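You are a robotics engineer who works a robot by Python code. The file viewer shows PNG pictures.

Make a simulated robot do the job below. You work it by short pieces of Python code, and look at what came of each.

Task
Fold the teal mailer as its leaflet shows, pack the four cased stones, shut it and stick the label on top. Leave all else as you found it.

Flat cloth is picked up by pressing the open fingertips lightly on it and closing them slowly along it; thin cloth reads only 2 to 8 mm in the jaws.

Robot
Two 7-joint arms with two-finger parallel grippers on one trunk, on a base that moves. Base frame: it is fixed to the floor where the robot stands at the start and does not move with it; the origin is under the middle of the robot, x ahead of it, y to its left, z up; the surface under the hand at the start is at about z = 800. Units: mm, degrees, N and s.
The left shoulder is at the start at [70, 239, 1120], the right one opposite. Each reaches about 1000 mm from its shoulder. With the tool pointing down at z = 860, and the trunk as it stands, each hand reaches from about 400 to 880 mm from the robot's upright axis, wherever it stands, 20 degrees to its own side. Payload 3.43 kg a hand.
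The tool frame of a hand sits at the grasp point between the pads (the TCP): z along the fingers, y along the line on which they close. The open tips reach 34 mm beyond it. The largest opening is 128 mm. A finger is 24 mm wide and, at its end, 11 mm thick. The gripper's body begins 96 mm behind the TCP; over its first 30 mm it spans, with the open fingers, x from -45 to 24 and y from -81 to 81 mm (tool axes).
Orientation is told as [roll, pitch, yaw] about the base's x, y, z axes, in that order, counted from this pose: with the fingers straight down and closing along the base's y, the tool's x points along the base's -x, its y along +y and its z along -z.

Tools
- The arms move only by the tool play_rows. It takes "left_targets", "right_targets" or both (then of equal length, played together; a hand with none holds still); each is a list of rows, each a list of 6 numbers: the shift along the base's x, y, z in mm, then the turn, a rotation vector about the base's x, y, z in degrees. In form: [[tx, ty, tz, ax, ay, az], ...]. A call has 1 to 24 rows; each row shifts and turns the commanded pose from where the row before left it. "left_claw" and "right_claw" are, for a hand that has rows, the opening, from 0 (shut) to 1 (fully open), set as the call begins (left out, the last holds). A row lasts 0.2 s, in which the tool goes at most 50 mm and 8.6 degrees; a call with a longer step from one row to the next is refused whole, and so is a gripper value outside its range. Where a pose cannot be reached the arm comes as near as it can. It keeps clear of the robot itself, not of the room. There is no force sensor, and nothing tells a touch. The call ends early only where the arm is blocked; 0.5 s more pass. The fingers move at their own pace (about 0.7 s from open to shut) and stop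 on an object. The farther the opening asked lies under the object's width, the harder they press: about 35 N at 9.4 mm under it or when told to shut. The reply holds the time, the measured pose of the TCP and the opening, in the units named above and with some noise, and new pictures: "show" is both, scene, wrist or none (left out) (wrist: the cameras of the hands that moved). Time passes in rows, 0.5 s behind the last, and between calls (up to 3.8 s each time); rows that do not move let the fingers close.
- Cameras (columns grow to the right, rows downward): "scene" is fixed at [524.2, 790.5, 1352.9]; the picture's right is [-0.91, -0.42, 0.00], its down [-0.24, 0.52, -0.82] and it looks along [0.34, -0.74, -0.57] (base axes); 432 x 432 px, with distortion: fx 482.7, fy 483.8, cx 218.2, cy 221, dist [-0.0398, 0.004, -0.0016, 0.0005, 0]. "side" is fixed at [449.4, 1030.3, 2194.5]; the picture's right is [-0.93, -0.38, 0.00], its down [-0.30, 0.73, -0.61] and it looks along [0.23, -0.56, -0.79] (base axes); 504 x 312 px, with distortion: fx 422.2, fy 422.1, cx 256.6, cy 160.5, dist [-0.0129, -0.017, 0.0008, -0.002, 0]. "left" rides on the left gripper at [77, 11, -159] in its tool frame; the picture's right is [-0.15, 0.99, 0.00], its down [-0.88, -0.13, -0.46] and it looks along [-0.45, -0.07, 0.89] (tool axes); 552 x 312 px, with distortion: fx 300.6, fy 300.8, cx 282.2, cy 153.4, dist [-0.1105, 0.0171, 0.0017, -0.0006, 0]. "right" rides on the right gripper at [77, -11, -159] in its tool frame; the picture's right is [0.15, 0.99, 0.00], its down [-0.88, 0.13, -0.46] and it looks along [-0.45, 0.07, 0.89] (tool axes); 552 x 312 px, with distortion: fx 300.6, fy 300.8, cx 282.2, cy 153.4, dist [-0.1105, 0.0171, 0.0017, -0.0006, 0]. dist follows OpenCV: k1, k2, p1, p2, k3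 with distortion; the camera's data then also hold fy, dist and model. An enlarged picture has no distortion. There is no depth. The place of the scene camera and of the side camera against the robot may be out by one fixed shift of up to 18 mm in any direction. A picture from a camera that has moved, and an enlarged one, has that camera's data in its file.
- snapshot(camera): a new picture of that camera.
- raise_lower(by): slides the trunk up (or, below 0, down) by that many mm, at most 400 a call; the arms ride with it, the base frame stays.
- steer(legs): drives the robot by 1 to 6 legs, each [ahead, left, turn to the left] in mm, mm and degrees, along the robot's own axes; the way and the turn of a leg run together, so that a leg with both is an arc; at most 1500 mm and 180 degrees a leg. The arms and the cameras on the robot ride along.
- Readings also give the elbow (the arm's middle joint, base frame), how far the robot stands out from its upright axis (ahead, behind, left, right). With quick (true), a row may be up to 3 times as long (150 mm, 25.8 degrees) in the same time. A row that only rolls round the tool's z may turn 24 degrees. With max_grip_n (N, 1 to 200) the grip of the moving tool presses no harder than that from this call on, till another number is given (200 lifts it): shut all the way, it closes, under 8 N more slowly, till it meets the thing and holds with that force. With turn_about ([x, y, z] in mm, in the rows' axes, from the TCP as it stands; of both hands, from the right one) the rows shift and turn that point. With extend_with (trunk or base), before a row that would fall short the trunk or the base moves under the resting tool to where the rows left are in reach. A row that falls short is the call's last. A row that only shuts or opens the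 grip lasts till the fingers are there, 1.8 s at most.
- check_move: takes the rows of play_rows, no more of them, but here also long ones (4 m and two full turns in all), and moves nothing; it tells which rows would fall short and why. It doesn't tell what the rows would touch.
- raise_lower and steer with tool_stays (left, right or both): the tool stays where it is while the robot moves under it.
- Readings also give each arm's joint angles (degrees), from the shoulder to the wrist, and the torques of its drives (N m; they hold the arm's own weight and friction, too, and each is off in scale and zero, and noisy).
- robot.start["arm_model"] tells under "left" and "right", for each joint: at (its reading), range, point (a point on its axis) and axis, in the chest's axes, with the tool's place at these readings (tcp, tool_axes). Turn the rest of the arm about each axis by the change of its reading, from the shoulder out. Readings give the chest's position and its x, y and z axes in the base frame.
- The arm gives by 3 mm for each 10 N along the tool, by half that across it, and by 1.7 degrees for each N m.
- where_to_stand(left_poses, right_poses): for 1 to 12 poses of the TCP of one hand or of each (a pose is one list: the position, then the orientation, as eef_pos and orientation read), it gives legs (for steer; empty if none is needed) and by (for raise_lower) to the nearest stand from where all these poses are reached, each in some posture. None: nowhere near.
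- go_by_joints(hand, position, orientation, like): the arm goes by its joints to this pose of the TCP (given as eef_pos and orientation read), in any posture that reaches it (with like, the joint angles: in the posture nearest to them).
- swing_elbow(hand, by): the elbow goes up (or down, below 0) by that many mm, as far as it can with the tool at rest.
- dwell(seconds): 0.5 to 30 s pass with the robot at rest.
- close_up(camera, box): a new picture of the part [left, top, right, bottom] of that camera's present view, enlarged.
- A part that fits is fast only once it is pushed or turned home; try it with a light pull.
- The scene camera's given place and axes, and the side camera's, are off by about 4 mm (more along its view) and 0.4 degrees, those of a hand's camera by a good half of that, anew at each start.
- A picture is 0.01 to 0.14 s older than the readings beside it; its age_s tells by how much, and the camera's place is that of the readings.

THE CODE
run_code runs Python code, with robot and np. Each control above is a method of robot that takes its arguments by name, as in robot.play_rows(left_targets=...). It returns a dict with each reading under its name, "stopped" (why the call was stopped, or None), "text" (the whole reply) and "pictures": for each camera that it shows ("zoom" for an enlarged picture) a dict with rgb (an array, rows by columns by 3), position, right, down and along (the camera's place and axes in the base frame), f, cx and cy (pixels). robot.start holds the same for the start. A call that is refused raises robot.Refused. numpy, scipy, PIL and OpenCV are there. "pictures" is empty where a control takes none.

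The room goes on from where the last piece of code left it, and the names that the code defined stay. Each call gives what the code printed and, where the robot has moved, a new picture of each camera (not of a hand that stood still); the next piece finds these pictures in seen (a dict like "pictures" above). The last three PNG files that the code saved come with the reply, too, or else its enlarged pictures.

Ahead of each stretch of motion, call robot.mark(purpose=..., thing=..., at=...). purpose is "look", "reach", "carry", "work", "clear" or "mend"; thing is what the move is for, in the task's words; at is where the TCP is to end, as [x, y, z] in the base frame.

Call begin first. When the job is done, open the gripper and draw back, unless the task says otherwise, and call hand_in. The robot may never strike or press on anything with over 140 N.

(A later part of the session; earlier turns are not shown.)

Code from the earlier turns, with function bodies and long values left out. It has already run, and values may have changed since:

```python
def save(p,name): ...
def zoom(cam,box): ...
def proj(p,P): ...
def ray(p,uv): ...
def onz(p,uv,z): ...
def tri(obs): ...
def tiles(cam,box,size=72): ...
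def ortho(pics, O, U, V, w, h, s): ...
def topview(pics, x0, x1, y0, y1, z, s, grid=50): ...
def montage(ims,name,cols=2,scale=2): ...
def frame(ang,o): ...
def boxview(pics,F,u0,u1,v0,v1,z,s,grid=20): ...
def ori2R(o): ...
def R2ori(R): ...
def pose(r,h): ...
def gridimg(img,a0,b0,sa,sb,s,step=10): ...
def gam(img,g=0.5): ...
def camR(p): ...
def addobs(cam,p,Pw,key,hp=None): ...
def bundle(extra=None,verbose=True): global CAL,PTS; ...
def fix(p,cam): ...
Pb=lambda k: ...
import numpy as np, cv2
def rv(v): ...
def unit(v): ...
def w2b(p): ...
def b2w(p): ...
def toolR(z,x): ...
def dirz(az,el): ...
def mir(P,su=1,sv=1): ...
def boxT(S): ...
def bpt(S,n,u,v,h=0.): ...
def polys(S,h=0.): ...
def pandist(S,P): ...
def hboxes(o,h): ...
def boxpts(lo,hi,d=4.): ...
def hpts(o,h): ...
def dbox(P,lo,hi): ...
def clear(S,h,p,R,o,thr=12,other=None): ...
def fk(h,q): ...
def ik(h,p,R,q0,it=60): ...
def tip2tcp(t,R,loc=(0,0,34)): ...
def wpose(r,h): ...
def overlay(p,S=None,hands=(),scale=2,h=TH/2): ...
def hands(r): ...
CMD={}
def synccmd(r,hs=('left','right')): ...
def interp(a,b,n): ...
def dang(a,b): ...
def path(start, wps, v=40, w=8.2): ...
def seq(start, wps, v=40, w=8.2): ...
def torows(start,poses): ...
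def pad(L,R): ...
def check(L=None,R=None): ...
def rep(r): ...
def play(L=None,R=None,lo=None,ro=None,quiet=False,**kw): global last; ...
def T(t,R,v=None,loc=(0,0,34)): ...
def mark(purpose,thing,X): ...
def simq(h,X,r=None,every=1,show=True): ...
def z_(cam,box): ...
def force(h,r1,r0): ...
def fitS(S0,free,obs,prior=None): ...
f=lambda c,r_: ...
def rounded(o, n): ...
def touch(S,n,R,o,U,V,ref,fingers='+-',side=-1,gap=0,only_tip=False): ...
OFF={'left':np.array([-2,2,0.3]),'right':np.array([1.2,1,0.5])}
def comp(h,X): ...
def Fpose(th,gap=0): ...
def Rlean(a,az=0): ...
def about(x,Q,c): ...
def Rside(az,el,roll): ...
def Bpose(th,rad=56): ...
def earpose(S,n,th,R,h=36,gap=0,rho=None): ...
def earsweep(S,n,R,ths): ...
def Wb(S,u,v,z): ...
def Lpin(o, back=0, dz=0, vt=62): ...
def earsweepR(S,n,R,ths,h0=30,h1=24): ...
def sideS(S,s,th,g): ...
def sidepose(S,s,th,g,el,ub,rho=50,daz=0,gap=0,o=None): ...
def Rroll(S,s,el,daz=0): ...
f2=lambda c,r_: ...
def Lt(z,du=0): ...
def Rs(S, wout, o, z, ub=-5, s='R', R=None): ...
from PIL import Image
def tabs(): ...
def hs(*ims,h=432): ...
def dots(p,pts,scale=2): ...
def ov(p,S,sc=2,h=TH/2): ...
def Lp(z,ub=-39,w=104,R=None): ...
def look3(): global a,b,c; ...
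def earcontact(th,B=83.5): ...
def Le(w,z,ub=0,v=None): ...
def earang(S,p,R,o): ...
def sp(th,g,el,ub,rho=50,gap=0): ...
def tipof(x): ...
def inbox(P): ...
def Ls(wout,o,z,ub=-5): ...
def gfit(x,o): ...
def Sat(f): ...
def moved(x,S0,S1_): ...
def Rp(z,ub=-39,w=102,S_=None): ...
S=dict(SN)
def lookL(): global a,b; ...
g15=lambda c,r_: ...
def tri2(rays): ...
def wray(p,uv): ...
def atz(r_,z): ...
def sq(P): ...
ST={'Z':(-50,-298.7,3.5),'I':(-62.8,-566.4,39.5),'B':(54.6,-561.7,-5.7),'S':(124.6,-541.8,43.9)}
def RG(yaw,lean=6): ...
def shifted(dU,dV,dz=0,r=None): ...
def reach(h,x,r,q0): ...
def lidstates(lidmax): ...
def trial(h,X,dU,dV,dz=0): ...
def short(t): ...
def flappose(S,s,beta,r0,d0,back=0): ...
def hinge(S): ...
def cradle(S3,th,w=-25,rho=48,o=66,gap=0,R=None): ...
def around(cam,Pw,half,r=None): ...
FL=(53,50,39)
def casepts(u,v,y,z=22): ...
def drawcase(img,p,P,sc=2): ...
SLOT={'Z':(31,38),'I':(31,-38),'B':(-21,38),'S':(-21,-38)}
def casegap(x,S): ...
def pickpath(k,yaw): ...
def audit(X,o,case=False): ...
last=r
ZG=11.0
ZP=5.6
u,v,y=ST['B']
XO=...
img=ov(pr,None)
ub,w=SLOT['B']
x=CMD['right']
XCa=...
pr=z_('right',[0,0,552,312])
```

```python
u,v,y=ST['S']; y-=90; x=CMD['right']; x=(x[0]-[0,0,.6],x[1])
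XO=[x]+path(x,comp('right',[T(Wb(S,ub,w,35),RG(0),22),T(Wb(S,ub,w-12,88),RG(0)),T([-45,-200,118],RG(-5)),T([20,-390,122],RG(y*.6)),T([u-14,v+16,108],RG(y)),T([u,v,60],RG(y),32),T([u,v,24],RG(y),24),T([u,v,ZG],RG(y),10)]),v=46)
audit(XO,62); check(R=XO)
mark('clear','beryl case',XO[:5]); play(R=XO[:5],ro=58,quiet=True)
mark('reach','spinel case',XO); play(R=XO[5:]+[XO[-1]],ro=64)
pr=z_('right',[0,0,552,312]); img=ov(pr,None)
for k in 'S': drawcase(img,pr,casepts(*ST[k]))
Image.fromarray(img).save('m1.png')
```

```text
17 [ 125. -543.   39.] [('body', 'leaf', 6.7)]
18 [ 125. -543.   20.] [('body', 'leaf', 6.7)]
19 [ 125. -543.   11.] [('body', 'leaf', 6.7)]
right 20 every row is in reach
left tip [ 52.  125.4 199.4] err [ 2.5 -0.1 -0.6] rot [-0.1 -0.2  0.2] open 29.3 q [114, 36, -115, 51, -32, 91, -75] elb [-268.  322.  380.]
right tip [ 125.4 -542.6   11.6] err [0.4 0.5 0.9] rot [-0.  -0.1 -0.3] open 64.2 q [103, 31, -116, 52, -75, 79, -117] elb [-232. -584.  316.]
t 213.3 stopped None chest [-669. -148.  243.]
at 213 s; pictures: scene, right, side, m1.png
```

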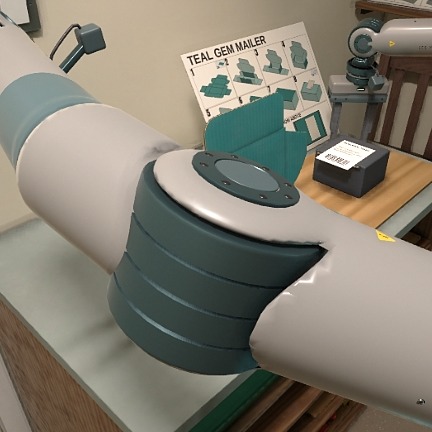

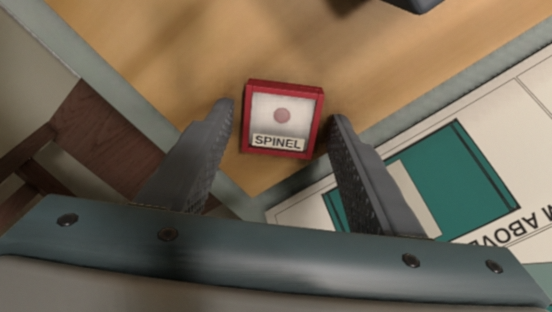

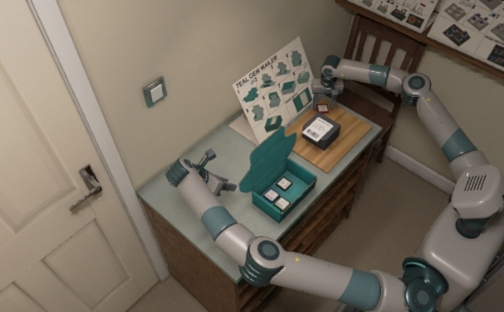

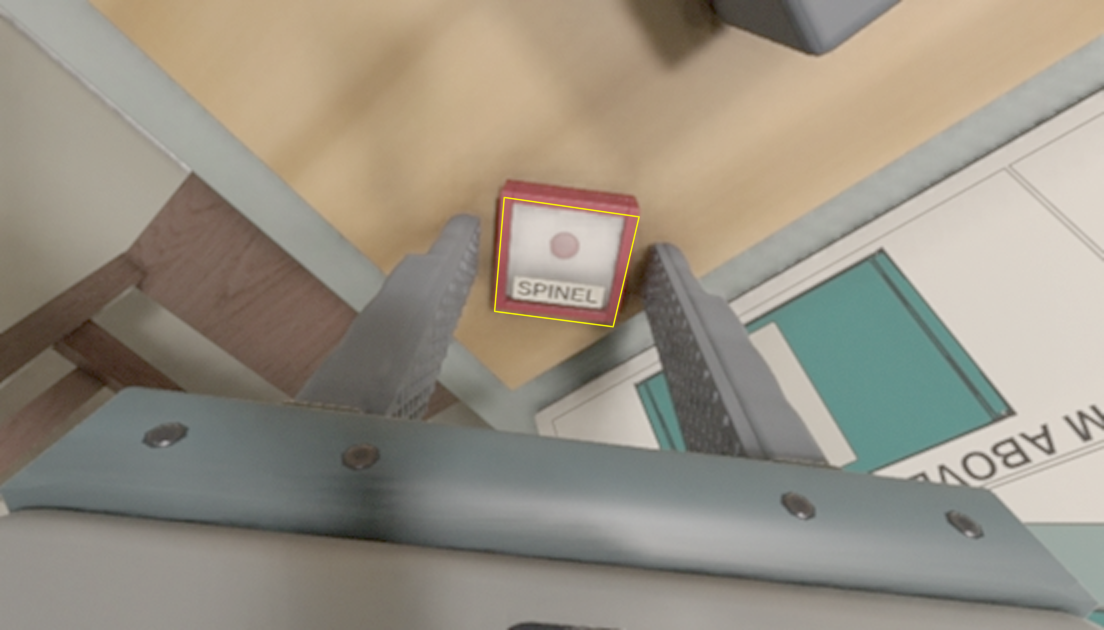

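```python
ub,w=SLOT['S']; x=CMD['right']
XCa=path(x,comp('right',[T([u-1,v,38],RG(y),20),T([u-14,v+10,106],RG(y)),T([50,-440,122],RG(y*.65)),T([-35,-270,118],RG(y*.15)),T(Wb(S,-20,-90,106),RG(0)),T(Wb(S,ub,-50,92),RG(0)),T(Wb(S,ub,w-1,52),RG(0),32),T(Wb(S,ub,w,20),RG(0),22),T(Wb(S,ub,w,ZP+.4),RG(0),8)]),v=46)
audit(XCa,48,True); check(R=XCa)
play(R=[x]*2,ro=44,quiet=True); print(last['right_opening'])
assert 45<last['right_opening']<50
mark('carry','spinel case',XCa); play(R=XCa+[XCa[-1]])
pr=z_('right',[0,0,552,312]); pl=z_('left',[0,0,552,312])
Image.fromarray(drawcase(ov(pr,S),pr,casepts(*Wb(S,ub,w,0)[:2],0,16.8))).save('m1.png'); Image.fromarray(ov(pl,S)).save('m2.png')
```

```text
right 18 every row is in reach
47.7
left tip [ 50.6 126.7 200.4] err [1.1 1.2 0.4] rot [-0.1 -0.2  0.2] open 29.3 q [114, 36, -115, 51, -32, 91, -75] elb [-268.  322.  380.]
right tip [ -57.7 -106.9    6.8] err [0.1 1.4 1.1] rot [0.1 0.1 0. ] open 47.7 q [109, 8, -111, 91, -77, 71, -101] elb [-191. -415.  372.]
t 218.2 stopped None chest [-669. -146.  243.]
at 218 s; pictures: scene, right, side, m1.png, m2.png
```

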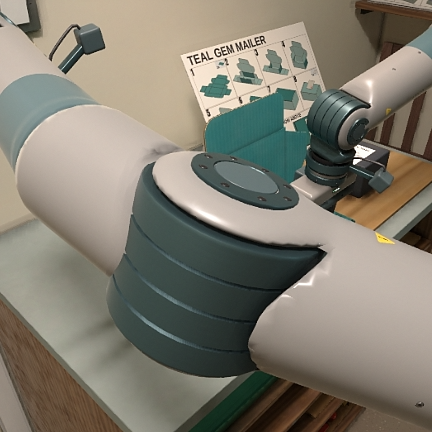

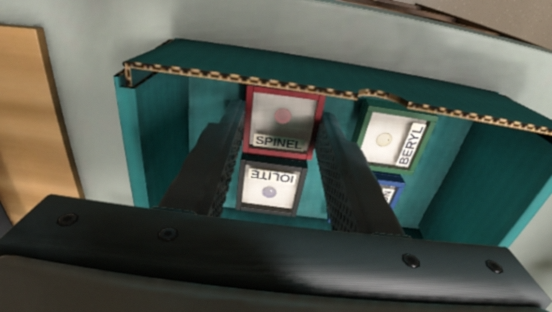

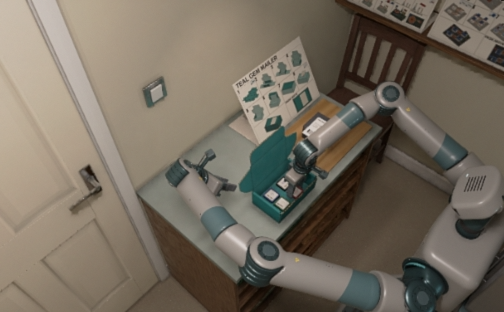

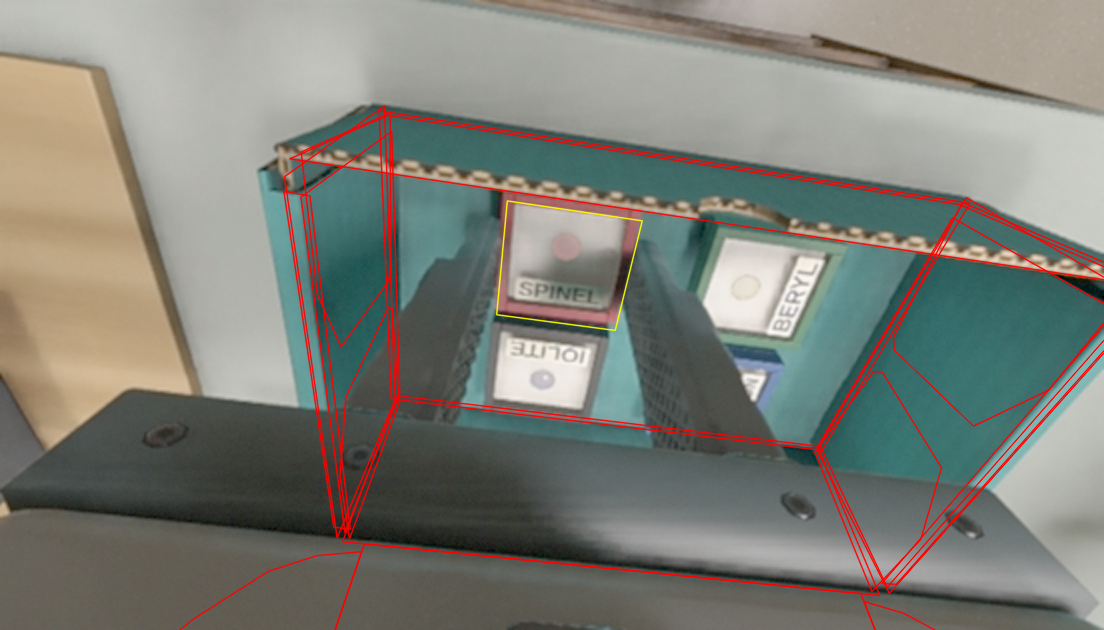

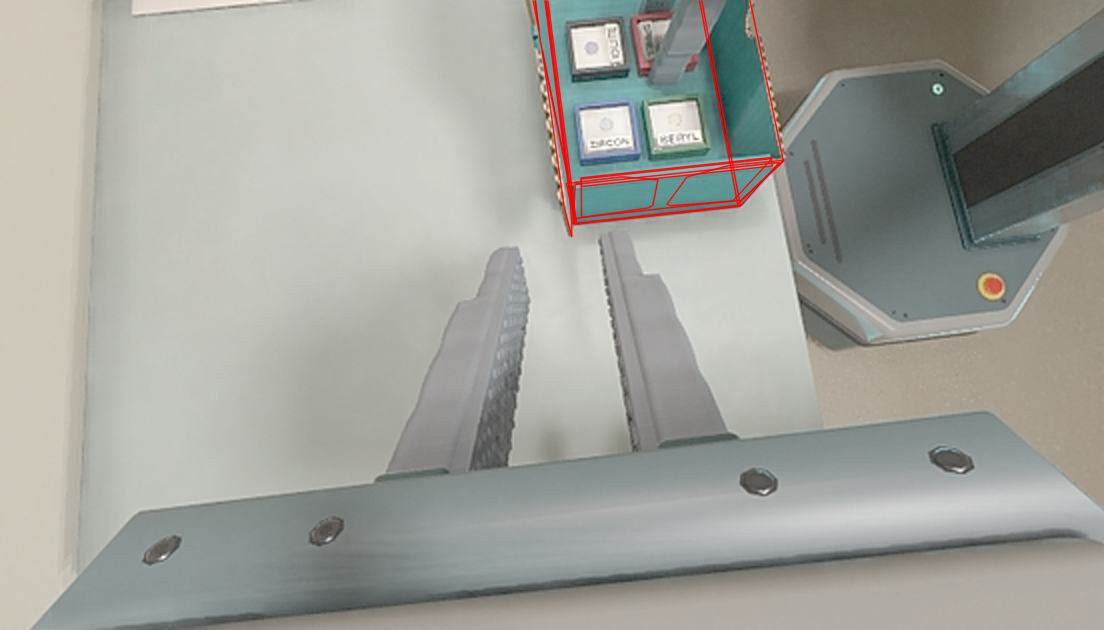

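```python
FR=(72,74,36); OFF['left']=np.array([1.0,0.8,0.])
x=CMD['right']; gR=flappose(S,'R',*FR); pR_=flappose(S,'R',*FR,back=62); I=interp(x,pR_,20)
XO=[x]+path(x,comp('right',[T(Wb(S,ub,w,35),RG(0),22),T(Wb(S,ub,w-4,100),I[2][1]),T([-30,-180,178],I[10][1]),T([22,-222,222],I[17][1]),pR_+(25,),gR+(16,)]),v=40)
gL=flappose(S,'L',*FL)
XL=path(CMD['left'],comp('left',[flappose(S,'L',*FL,back=55),gL]),v=13)
n=len(XO)-5; XL=[CMD['left']]*(n-len(XL))+XL
for i,x_ in enumerate(XO):
    c_=[c for c in clear(S,'right',*x_,58 if i<5 else 30,9) if c[1] not in('base','table')]
    if c_: print(i,tipof(x_).round(0),c_)
print(clear(S,'left',*gL,30,9))
DA=94
sts=[dict(S,dL=a_,dR=a_,B=float(np.interp(a_,[0,50,DA],[S['B'],S['B'],88]))) for a_ in np.linspace(0,DA,14)[1:]]+[dict(S,dL=DA,dR=DA,B=90,lid=l_) for l_ in np.linspace(4,33,5)]
FXL=[flappose(s_,'L',*FL) for s_ in sts]; FXR=[flappose(s_,'R',*FR) for s_ in sts]
for s_,xl,xr in list(zip(sts,FXL,FXR))[::2]+[(sts[-1],FXL[-1],FXR[-1])]:
    c_=[c for c in clear(s_,'left',*xl,3,8,other=('right',*xr,3)) if c[1]!='dL']+[c for c in clear(s_,'right',*xr,3,8) if c[1]!='dR']
    if c_: print(s_['dL'],s_['lid'],c_)
print(robot.check_move(left_targets=torows(CMD['left'],[gL]*3+FXL),right_targets=torows(CMD['right'],[XO[5],pR_,gR]+FXR))['text'])
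print(len(XO),max(dang(a_[1],b_[1]) for a_,b_ in zip(FXL[:-1],FXL[1:])))
```

```text
[]
94 33.0 [('tip-', 'oL', 6.5), ('tip-', 'sL', 6.4), ('tip-', 'iL', 6.5)]
every row is in reach
18 7.256255774672385
at 218 s; pictures: scene, side
```

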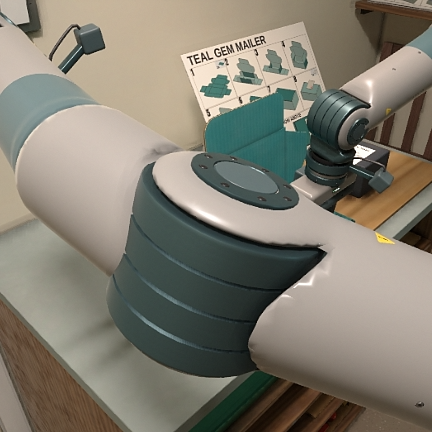

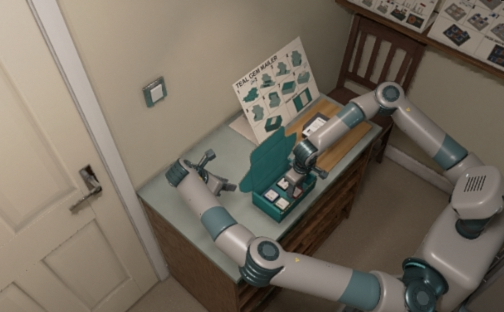

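```python
for th in(100,105,110,115): print(th,[c for c in clear(dict(sts[-1],tuck=th),'left',*FXL[-1],3,14) if c[1]=='tuck'])
mark('clear','spinel case',XO[:5]); play(R=XO[:5],ro=58,quiet=True)
mark('reach','dust flaps of the lid',XO); play(L=XL+[XL[-1]],R=XO[5:]+[XO[-1]],ro=30)
pr=z_('right',[0,0,552,312]); pl=z_('left',[0,0,552,312])
Image.fromarray(ov(pr,S)).save('m1.png'); Image.fromarray(ov(pl,S)).save('m2.png')
```

```text
100 [('fin+', 'tuck', 5.8)]
105 [('fin+', 'tuck', 3.8), ('fin-', 'tuck', 13.2)]
110 [('tip+', 'tuck', 12.2), ('fin+', 'tuck', 2.3), ('fin-', 'tuck', 12.0)]
115 [('tip+', 'tuck', 7.0), ('fin+', 'tuck', 1.2), ('tip-', 'tuck', 12.2), ('fin-', 'tuck', 11.0)]
left tip [ 43.8  66.5 123.9] err [ 0.4  0.4 -0. ] rot [-0.2 -0.   0.3] open 29.3 q [110, 37, -114, 64, -34, 78, -71] elb [-262.  330.  350.]
right tip [  47.9 -204.8  147.7] err [1.1 0.5 0.4] rot [-0.1  0.2 -0.3] open 29.5 q [113, 16, -112, 59, -45, 82, -52] elb [-212. -474.  398.]
t 224.0 stopped None chest [-669. -147.  243.]
at 224 s; pictures: scene, right, left, side, m1.png, m2.png
```

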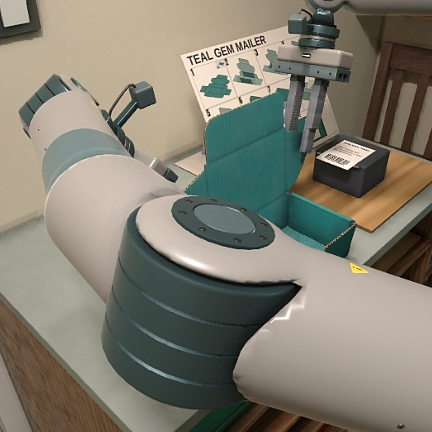

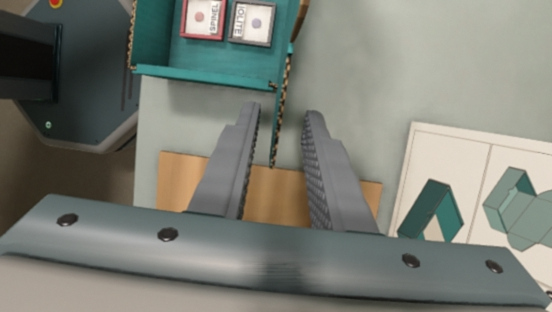

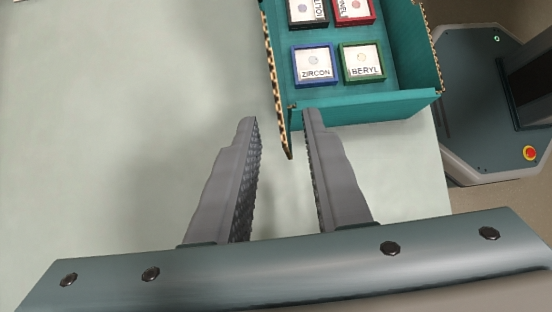

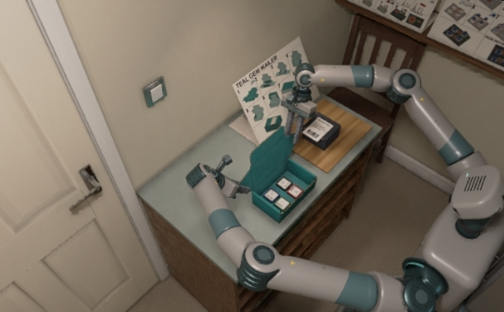

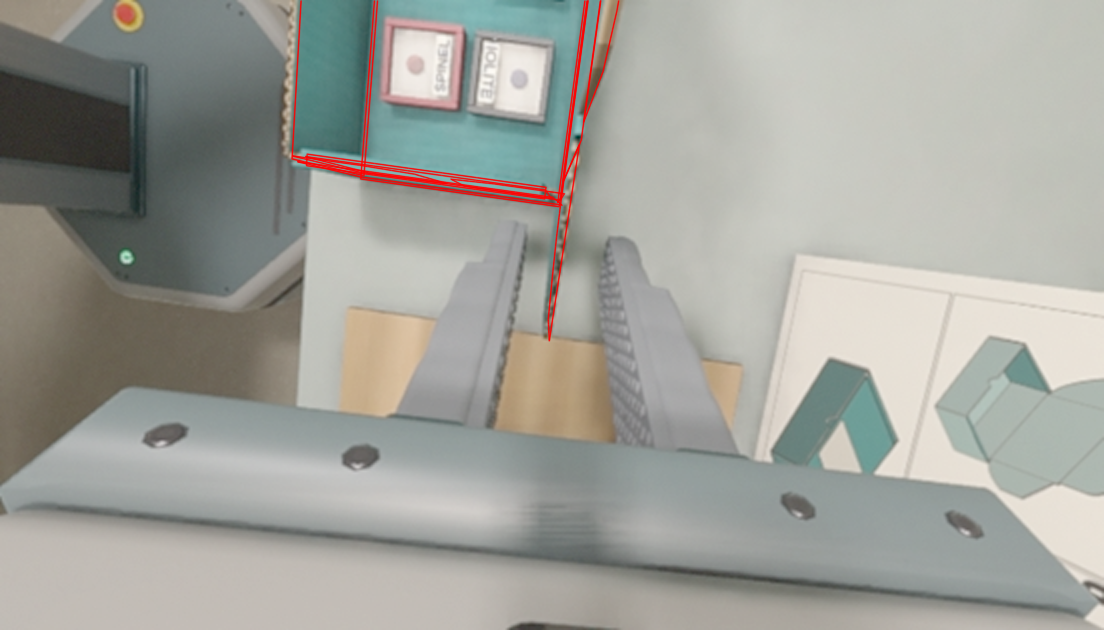

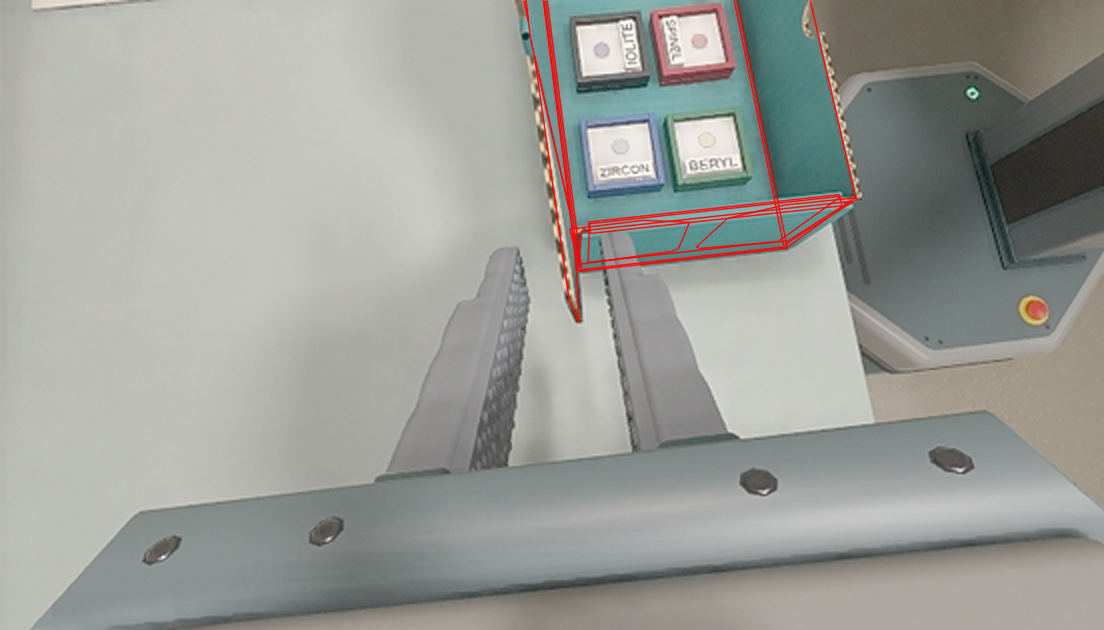

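```python
r4=last
mark('work','dust flaps of the lid',FXR[:13])
play(L=[CMD['left']]*3,R=[CMD['right']]*3,lo=0,ro=0,max_grip_n=14,quiet=True); print(last['left_opening'],last['right_opening'])
r5=last
play(L=comp('left',FXL[:13]+[FXL[12]]),R=comp('right',FXR[:13]+[FXR[12]]))
S3=sts[12]
pr=z_('right',[0,0,552,312]); pl=z_('left',[0,0,552,312]); pd=around('side',Wb(S,20,0,100),50)
Image.fromarray(ov(pr,S3)).save('m1.png'); Image.fromarray(ov(pl,S3)).save('m2.png'); Image.fromarray(ov(pd,S3)).save('m3.png')
```

```text
2.5 1.9
left tip [ -3.2  23.5 125.9] err [ 0.4 -0.7  0.3] rot [-0.2 -0.  -0.5] open 2.8 q [130, 32, -125, 117, -103, 61, 90] elb [-302.  298.  467.]
right tip [   1.  -166.5  149.3] err [-0.6  0.3  0.1] rot [-0.1 -0.1 -0.1] open 1.9 q [132, 8, -127, 88, -61, 62, 68] elb [-270. -418.  512.]
t 229.7 stopped None chest [-670. -148.  243.]
at 230 s; pictures: scene, right, left, side, m1.png, m2.png, m3.png
```

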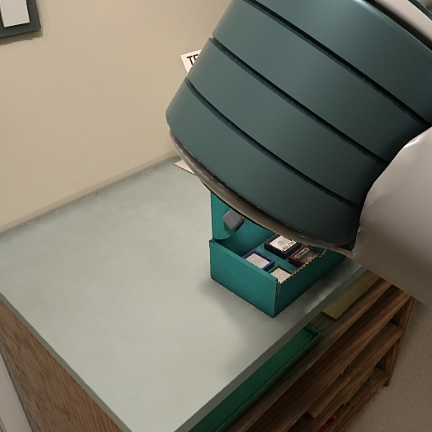

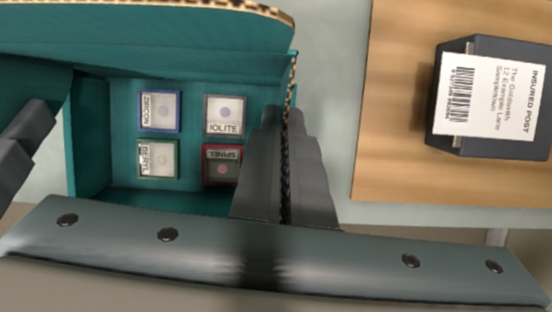

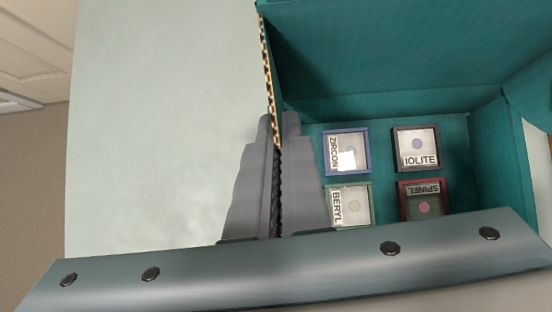

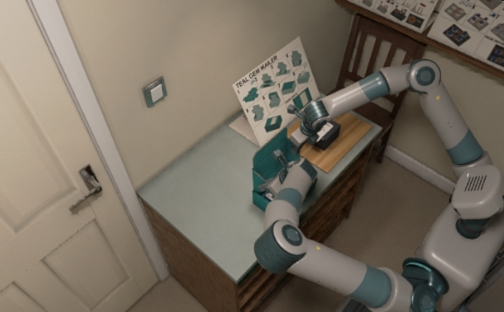

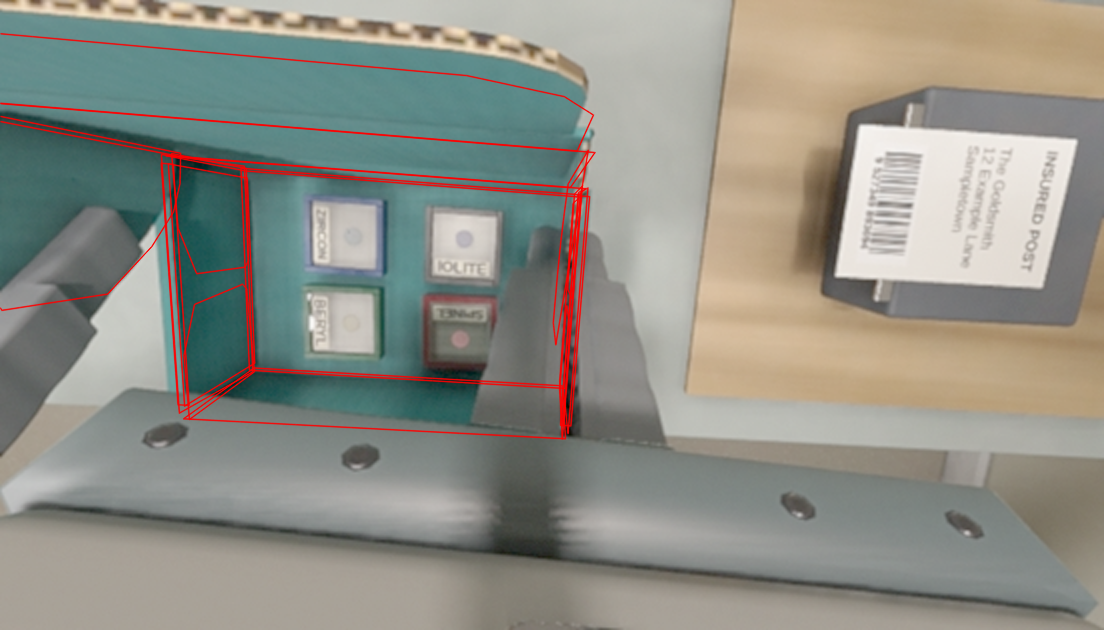

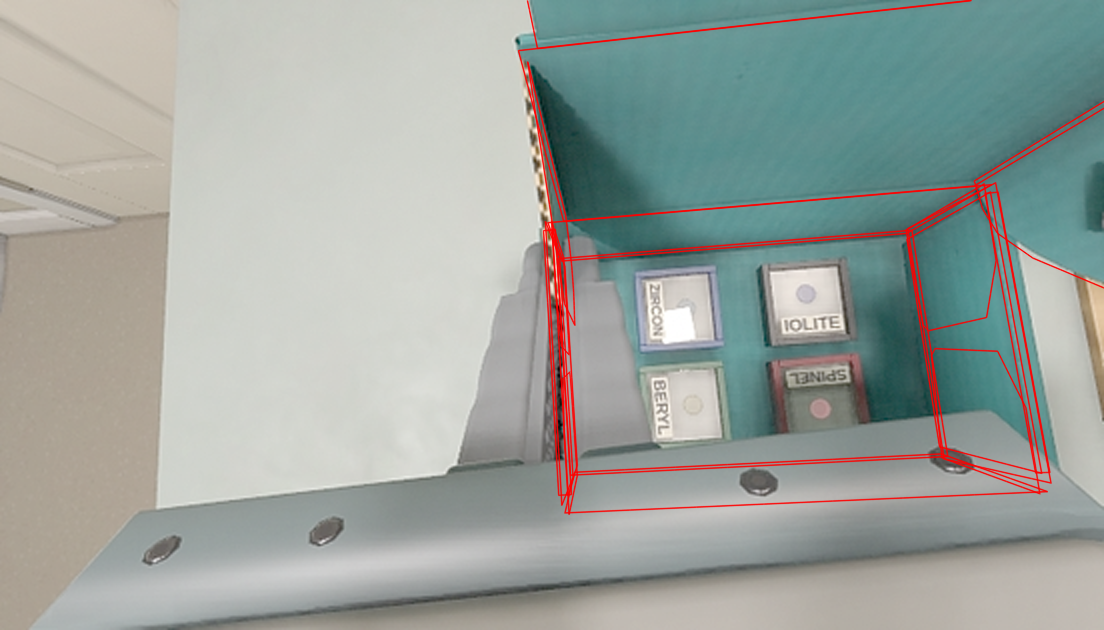

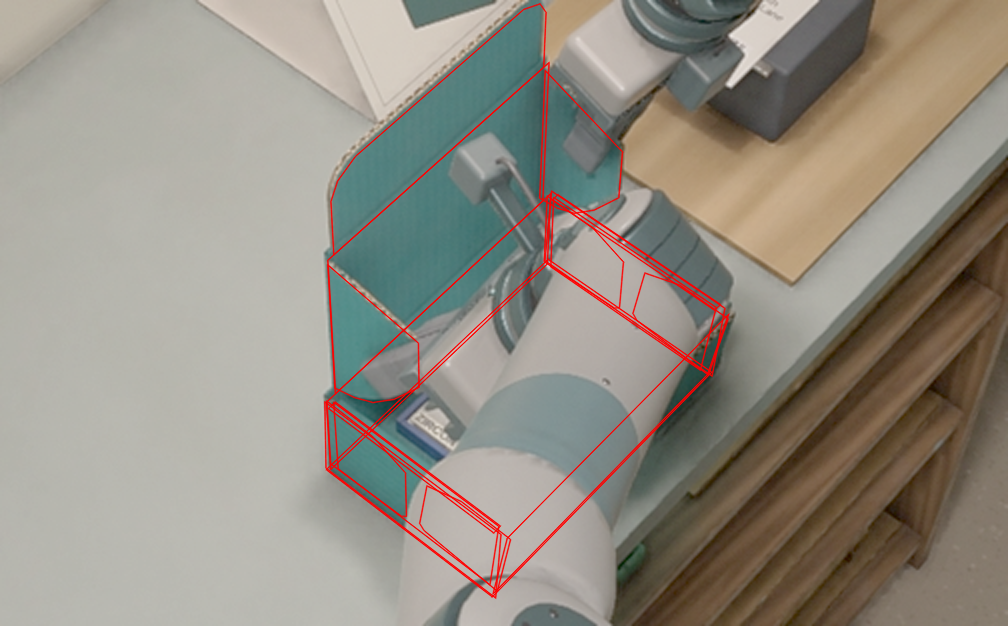

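```python
LB_r2=z_('right',[400,20,552,180])
XL=comp('left',FXL[13:]); XR=comp('right',FXR[13:])
t=robot.check_move(left_targets=torows(CMD['left'],XL),right_targets=torows(CMD['right'],XR))['text']; print(t)
if 'every row' in t:
    mark('work','lid of the mailer',XR)
    play(L=XL+[XL[-1]],R=XR+[XR[-1]])
    S3=sts[-1]
    pr=z_('right',[0,0,552,312]); pl=z_('left',[0,0,552,312]); pd=around('side',Wb(S,20,0,100),50)
    Image.fromarray(ov(pr,S3)).save('m1.png'); Image.fromarray(ov(pl,S3)).save('m2.png'); Image.fromarray(ov(pd,S3)).save('m3.png')
```

```text
every row is in reach
left tip [-28.2  24.8  94.6] err [ 0.7  0.4 -0.4] rot [ 0.   0.2 -0.2] open 2.5 q [114, 31, -130, 140, -162, 92, 128] elb [-248.  291.  378.]
right tip [ -38.1 -165.7  117.4] err [0.1 1.1 0.9] rot [ 0.   0.2 -0.1] open 1.9 q [132, 7, -127, 124, -121, 67, 131] elb [-270. -411.  515.]
t 231.3 stopped None chest [-672. -147.  244.]
at 231 s; pictures: scene, right, left, side, m1.png, m2.png, m3.png
```

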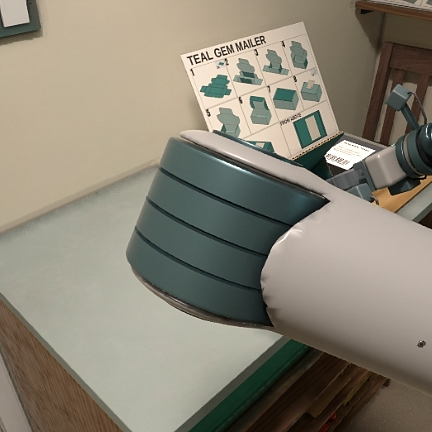

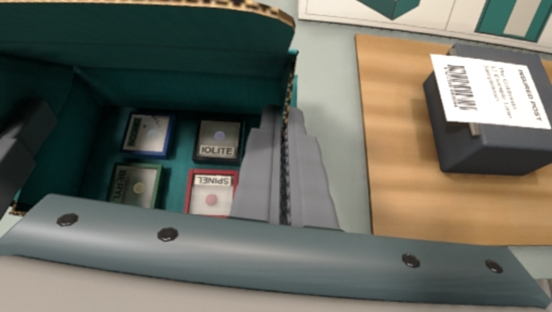

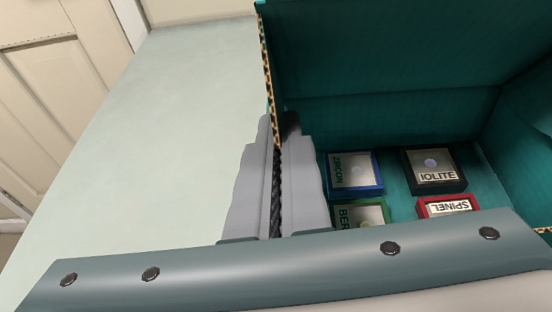

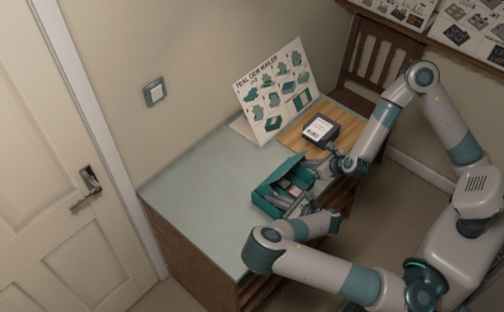

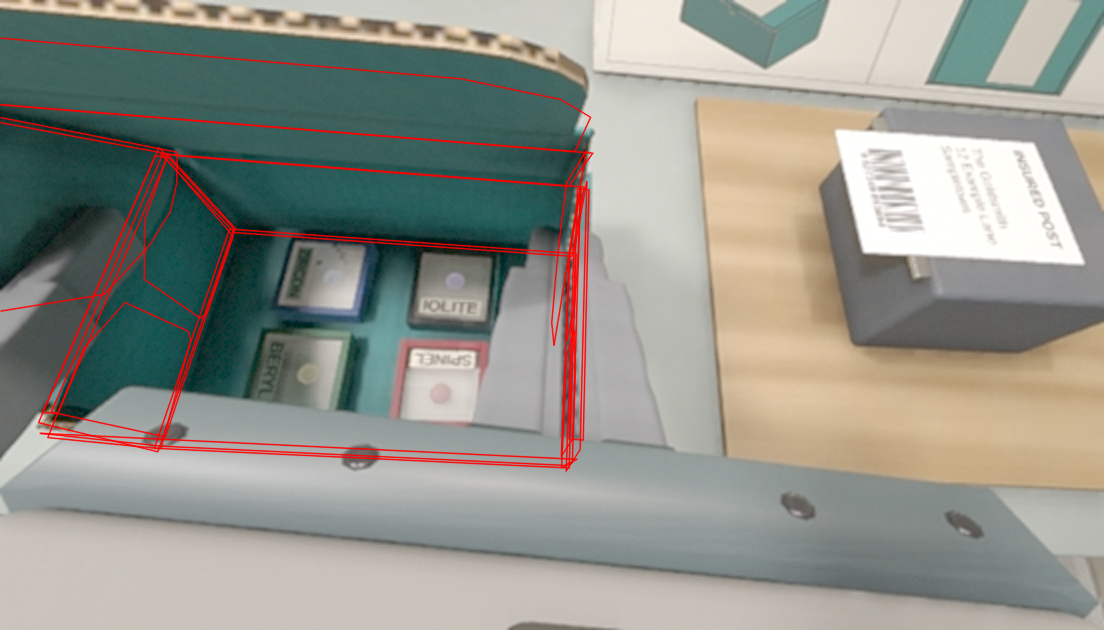

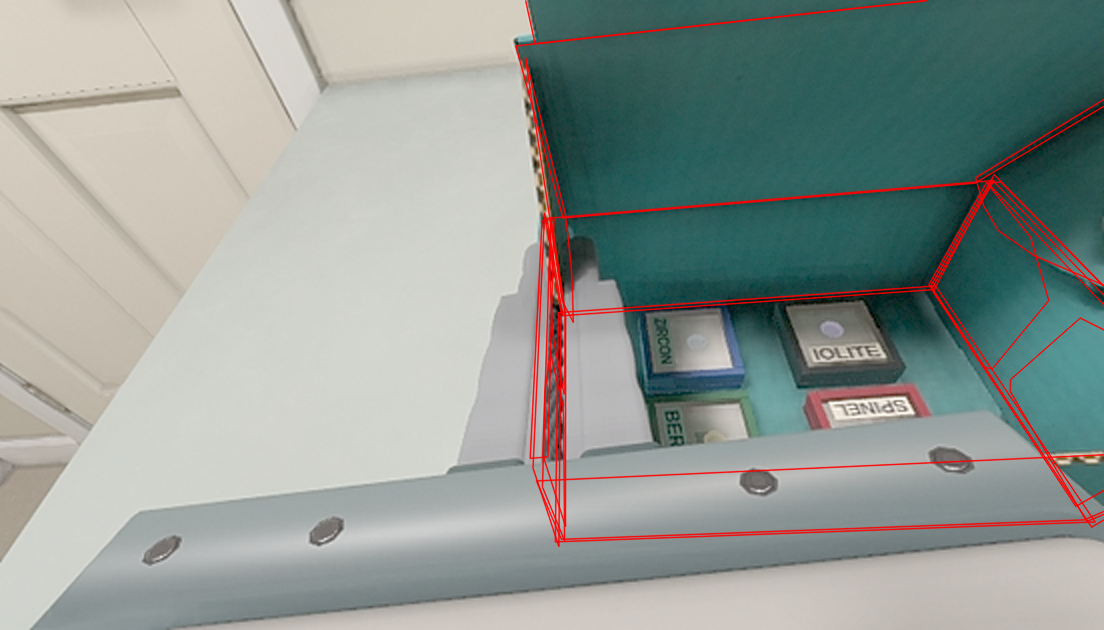

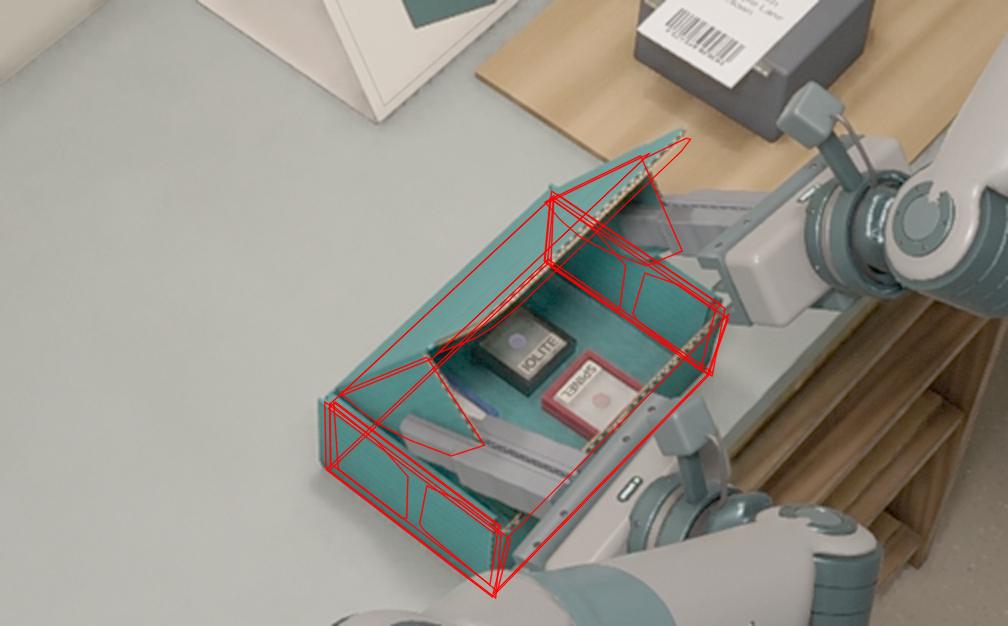

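```python
S=dict(sts[-1])
a=z_('left',[440,70,552,170]); b=around('side',Wb(S,30,-100,80),16); c=around('side',Wb(S,30,100,80),16); d=z_('right',[0,60,150,200])
Image.fromarray(np.vstack([cv2.resize(gam(gam(a['rgb'])),None,fx=2,fy=2,interpolation=cv2.INTER_CUBIC),cv2.resize(gam(gam(d['rgb'])),None,fx=2,fy=2,interpolation=cv2.INTER_CUBIC)])).save('m1.png')
Image.fromarray(np.vstack([ov(b,S),ov(c,S)])).save('m2.png')
```

```text
at 231 s; pictures: m1.png, m2.png
```

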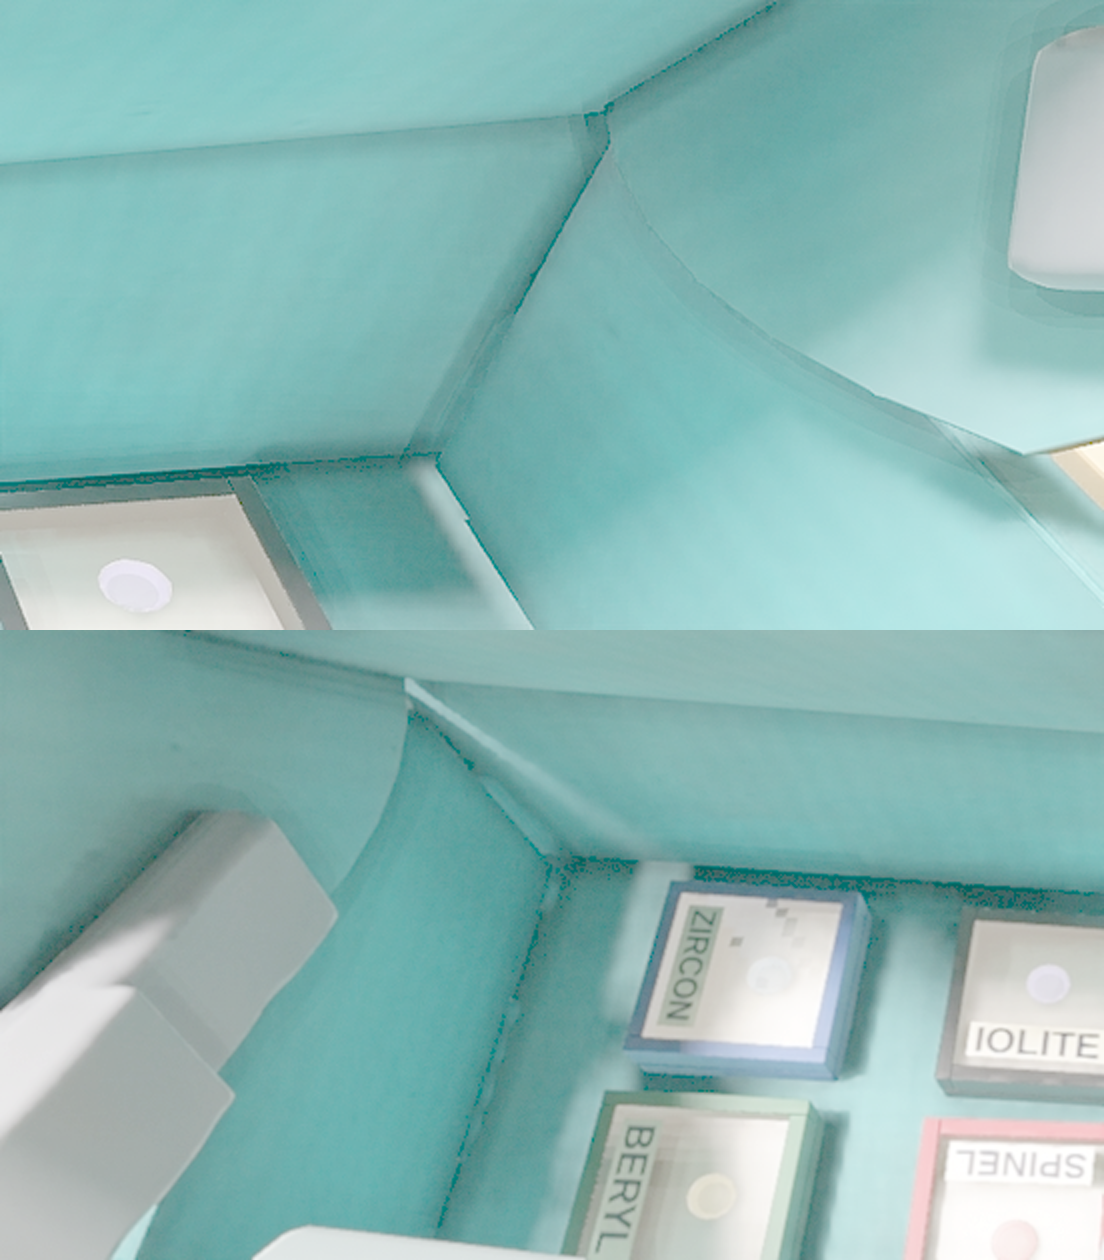

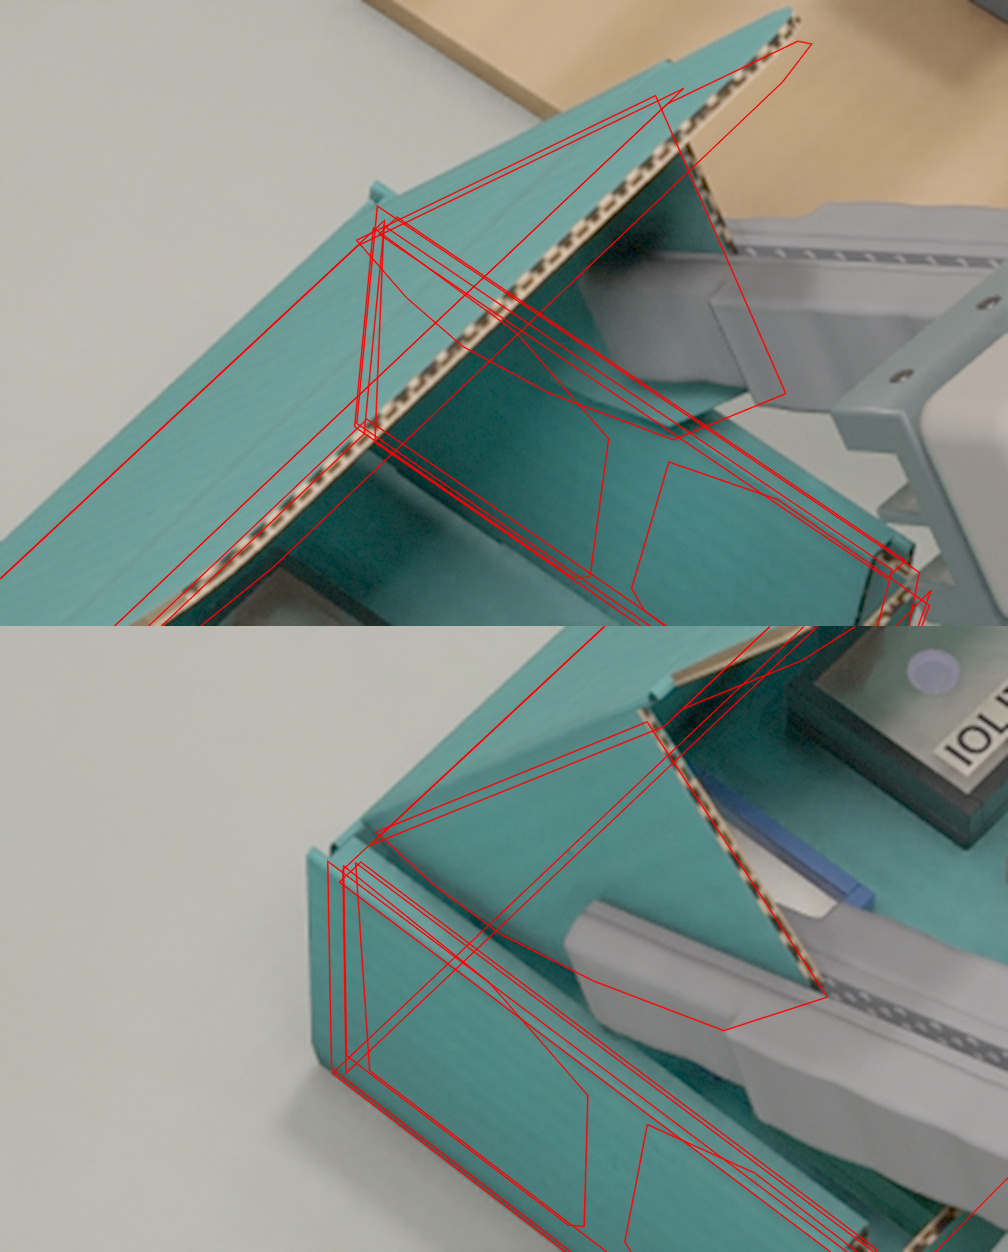

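```python
obs=[(b,f2(670,62),'lid',270.5,-98,-1.4),(b,f2(912,545),'oR',-68.5,-182.7,0),(b,f2(668,425),'dR',198,-161.5,1.4),(b,f2(375,187),'oR',68.5,-182.7,0),
(c,f2(652,697-626),'lid',270.5,98,0),(c,f2(310,853-626),'oL',68.5,182.7,0),(c,f2(824,995-626),'dL',241,161.5,0),
(a,f2(1022,454),'dR',198,-161.5,1.4),(a,f2(438,455),'base',65.6,-101,1.4),(pl,f2(517,41),'lid',270.5,98,0),(pr,f2(592,132),'lid',270.5,-98,0)]
S=fitS(S,['u','v','yaw','lid'],obs)
S.update(dR=88)
for nm,RCx in(('cam+V',toolR([0,0,-1],[0,1,0])),('cam-V',toolR([0,0,-1],[0,-1,0]))):
  for tl in(0,):
    RCx=rv([0,-tl,0])@RCx
    C=[cradle(S,th,w=-15,R=RCx) for th in(0,20,40,60,80,95,108)]
    bk=flappose(S,'R',*FR,back=55)
    X=[bk,(bk[0]+[0,-40,50],bk[1]),(C[0][0]+[0,-60,35],RCx)]+C+[about(C[-1],rv([0,-a_,0]),hinge(S)) for a_ in(12,24,38)]
    print(nm,short(trial('right',X,0,0,0))); simq('right',X,every=3)
    for th,x_ in zip((0,20,40,60,80,95,108),C): print(th,tipof(x_).round(0),clear(dict(S,tuck=th),'right',*x_,66,12,other=('left',*CMD['left'],3)))
```

```text
{'u': -32.7, 'v': -71.4, 'yaw': 0.0, 'lid': 32.9} res [0.6 2.5 0.5 0.9 1.6 1.6 1.7 3.3 2.6 1.7 2.7]
cam+V ok
0 [ 127.   15. -115.  130. -119.   78.  120.] 0.0 0.0 [-262. -467.  488.]
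3 [ 120.   -1. -104.   57.  -58.   95.  -34.] 0.0 0.0 [-230. -347.  448.]
6 [ 119.    2. -104.   70.  -59.   89.  -27.] 0.0 0.0 [-225. -374.  442.]
9 [ 115.    3. -104.   69.  -63.   88.  -27.] 0.0 0.0 [-212. -375.  415.]
12 [ 117.    6. -109.  113. -109.   76.   21.] 0.0 0.0 [-218. -400.  427.]
0 [-19. -86. 224.] [('tip-', 'tuck', -1.2)]
20 [-33. -86. 214.] [('tip-', 'tuck', -1.2)]
40 [-42. -86. 200.] [('tip-', 'tuck', -1.0)]
60 [-48. -86. 183.] [('tip-', 'tuck', 0.0)]
80 [-49. -86. 166.] [('tip+', 'lid', 6.6), ('tip-', 'tuck', -0.0)]
95 [-43. -86. 155.] [('tip+', 'lid', 5.5), ('tip-', 'tuck', -0.0)]
108 [-35. -86. 147.] [('tip+', 'lid', 7.2), ('tip-', 'tuck', 0.0)]
cam-V ('13 ', 'joint 3, 7 at its end (1 is at the shoulder)', '22.0')
0 [ 127.   15. -115.  130. -119.   78.  120.] 0.0 0.0 [-262. -467.  488.]
3 [ 122.   -2. -110.   57.  -52.   92.  144.] 0.0 0.0 [-239. -341.  462.]
6 [ 124.    0. -115.   69.  -49.   83.  149.] 0.0 0.0 [-244. -361.  473.]
9 [ 121.    0. -116.   69.  -52.   81.  149.] 0.0 0.0 [-231. -360.  452.]
12 [ 162.  -23. -147.  114.  -28.    3.  158.] 96.4 16.4 [-460. -204.  604.]
0 [-19. -86. 224.] [('tip+', 'tuck', -1.2)]
20 [-33. -86. 214.] [('tip+', 'tuck', -1.2)]
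40 [-42. -86. 200.] [('tip+', 'tuck', -1.0)]
60 [-48. -86. 183.] [('tip+', 'tuck', 0.0)]
80 [-49. -86. 166.] [('tip+', 'tuck', -0.0), ('tip-', 'lid', 6.6)]
95 [-43. -86. 155.] [('tip+', 'tuck', -0.0), ('tip-', 'lid', 5.5)]
108 [-35. -86. 147.] [('tip+', 'tuck', 0.0), ('tip-', 'lid', 7.2)]
at 231 s; pictures: scene, side
```

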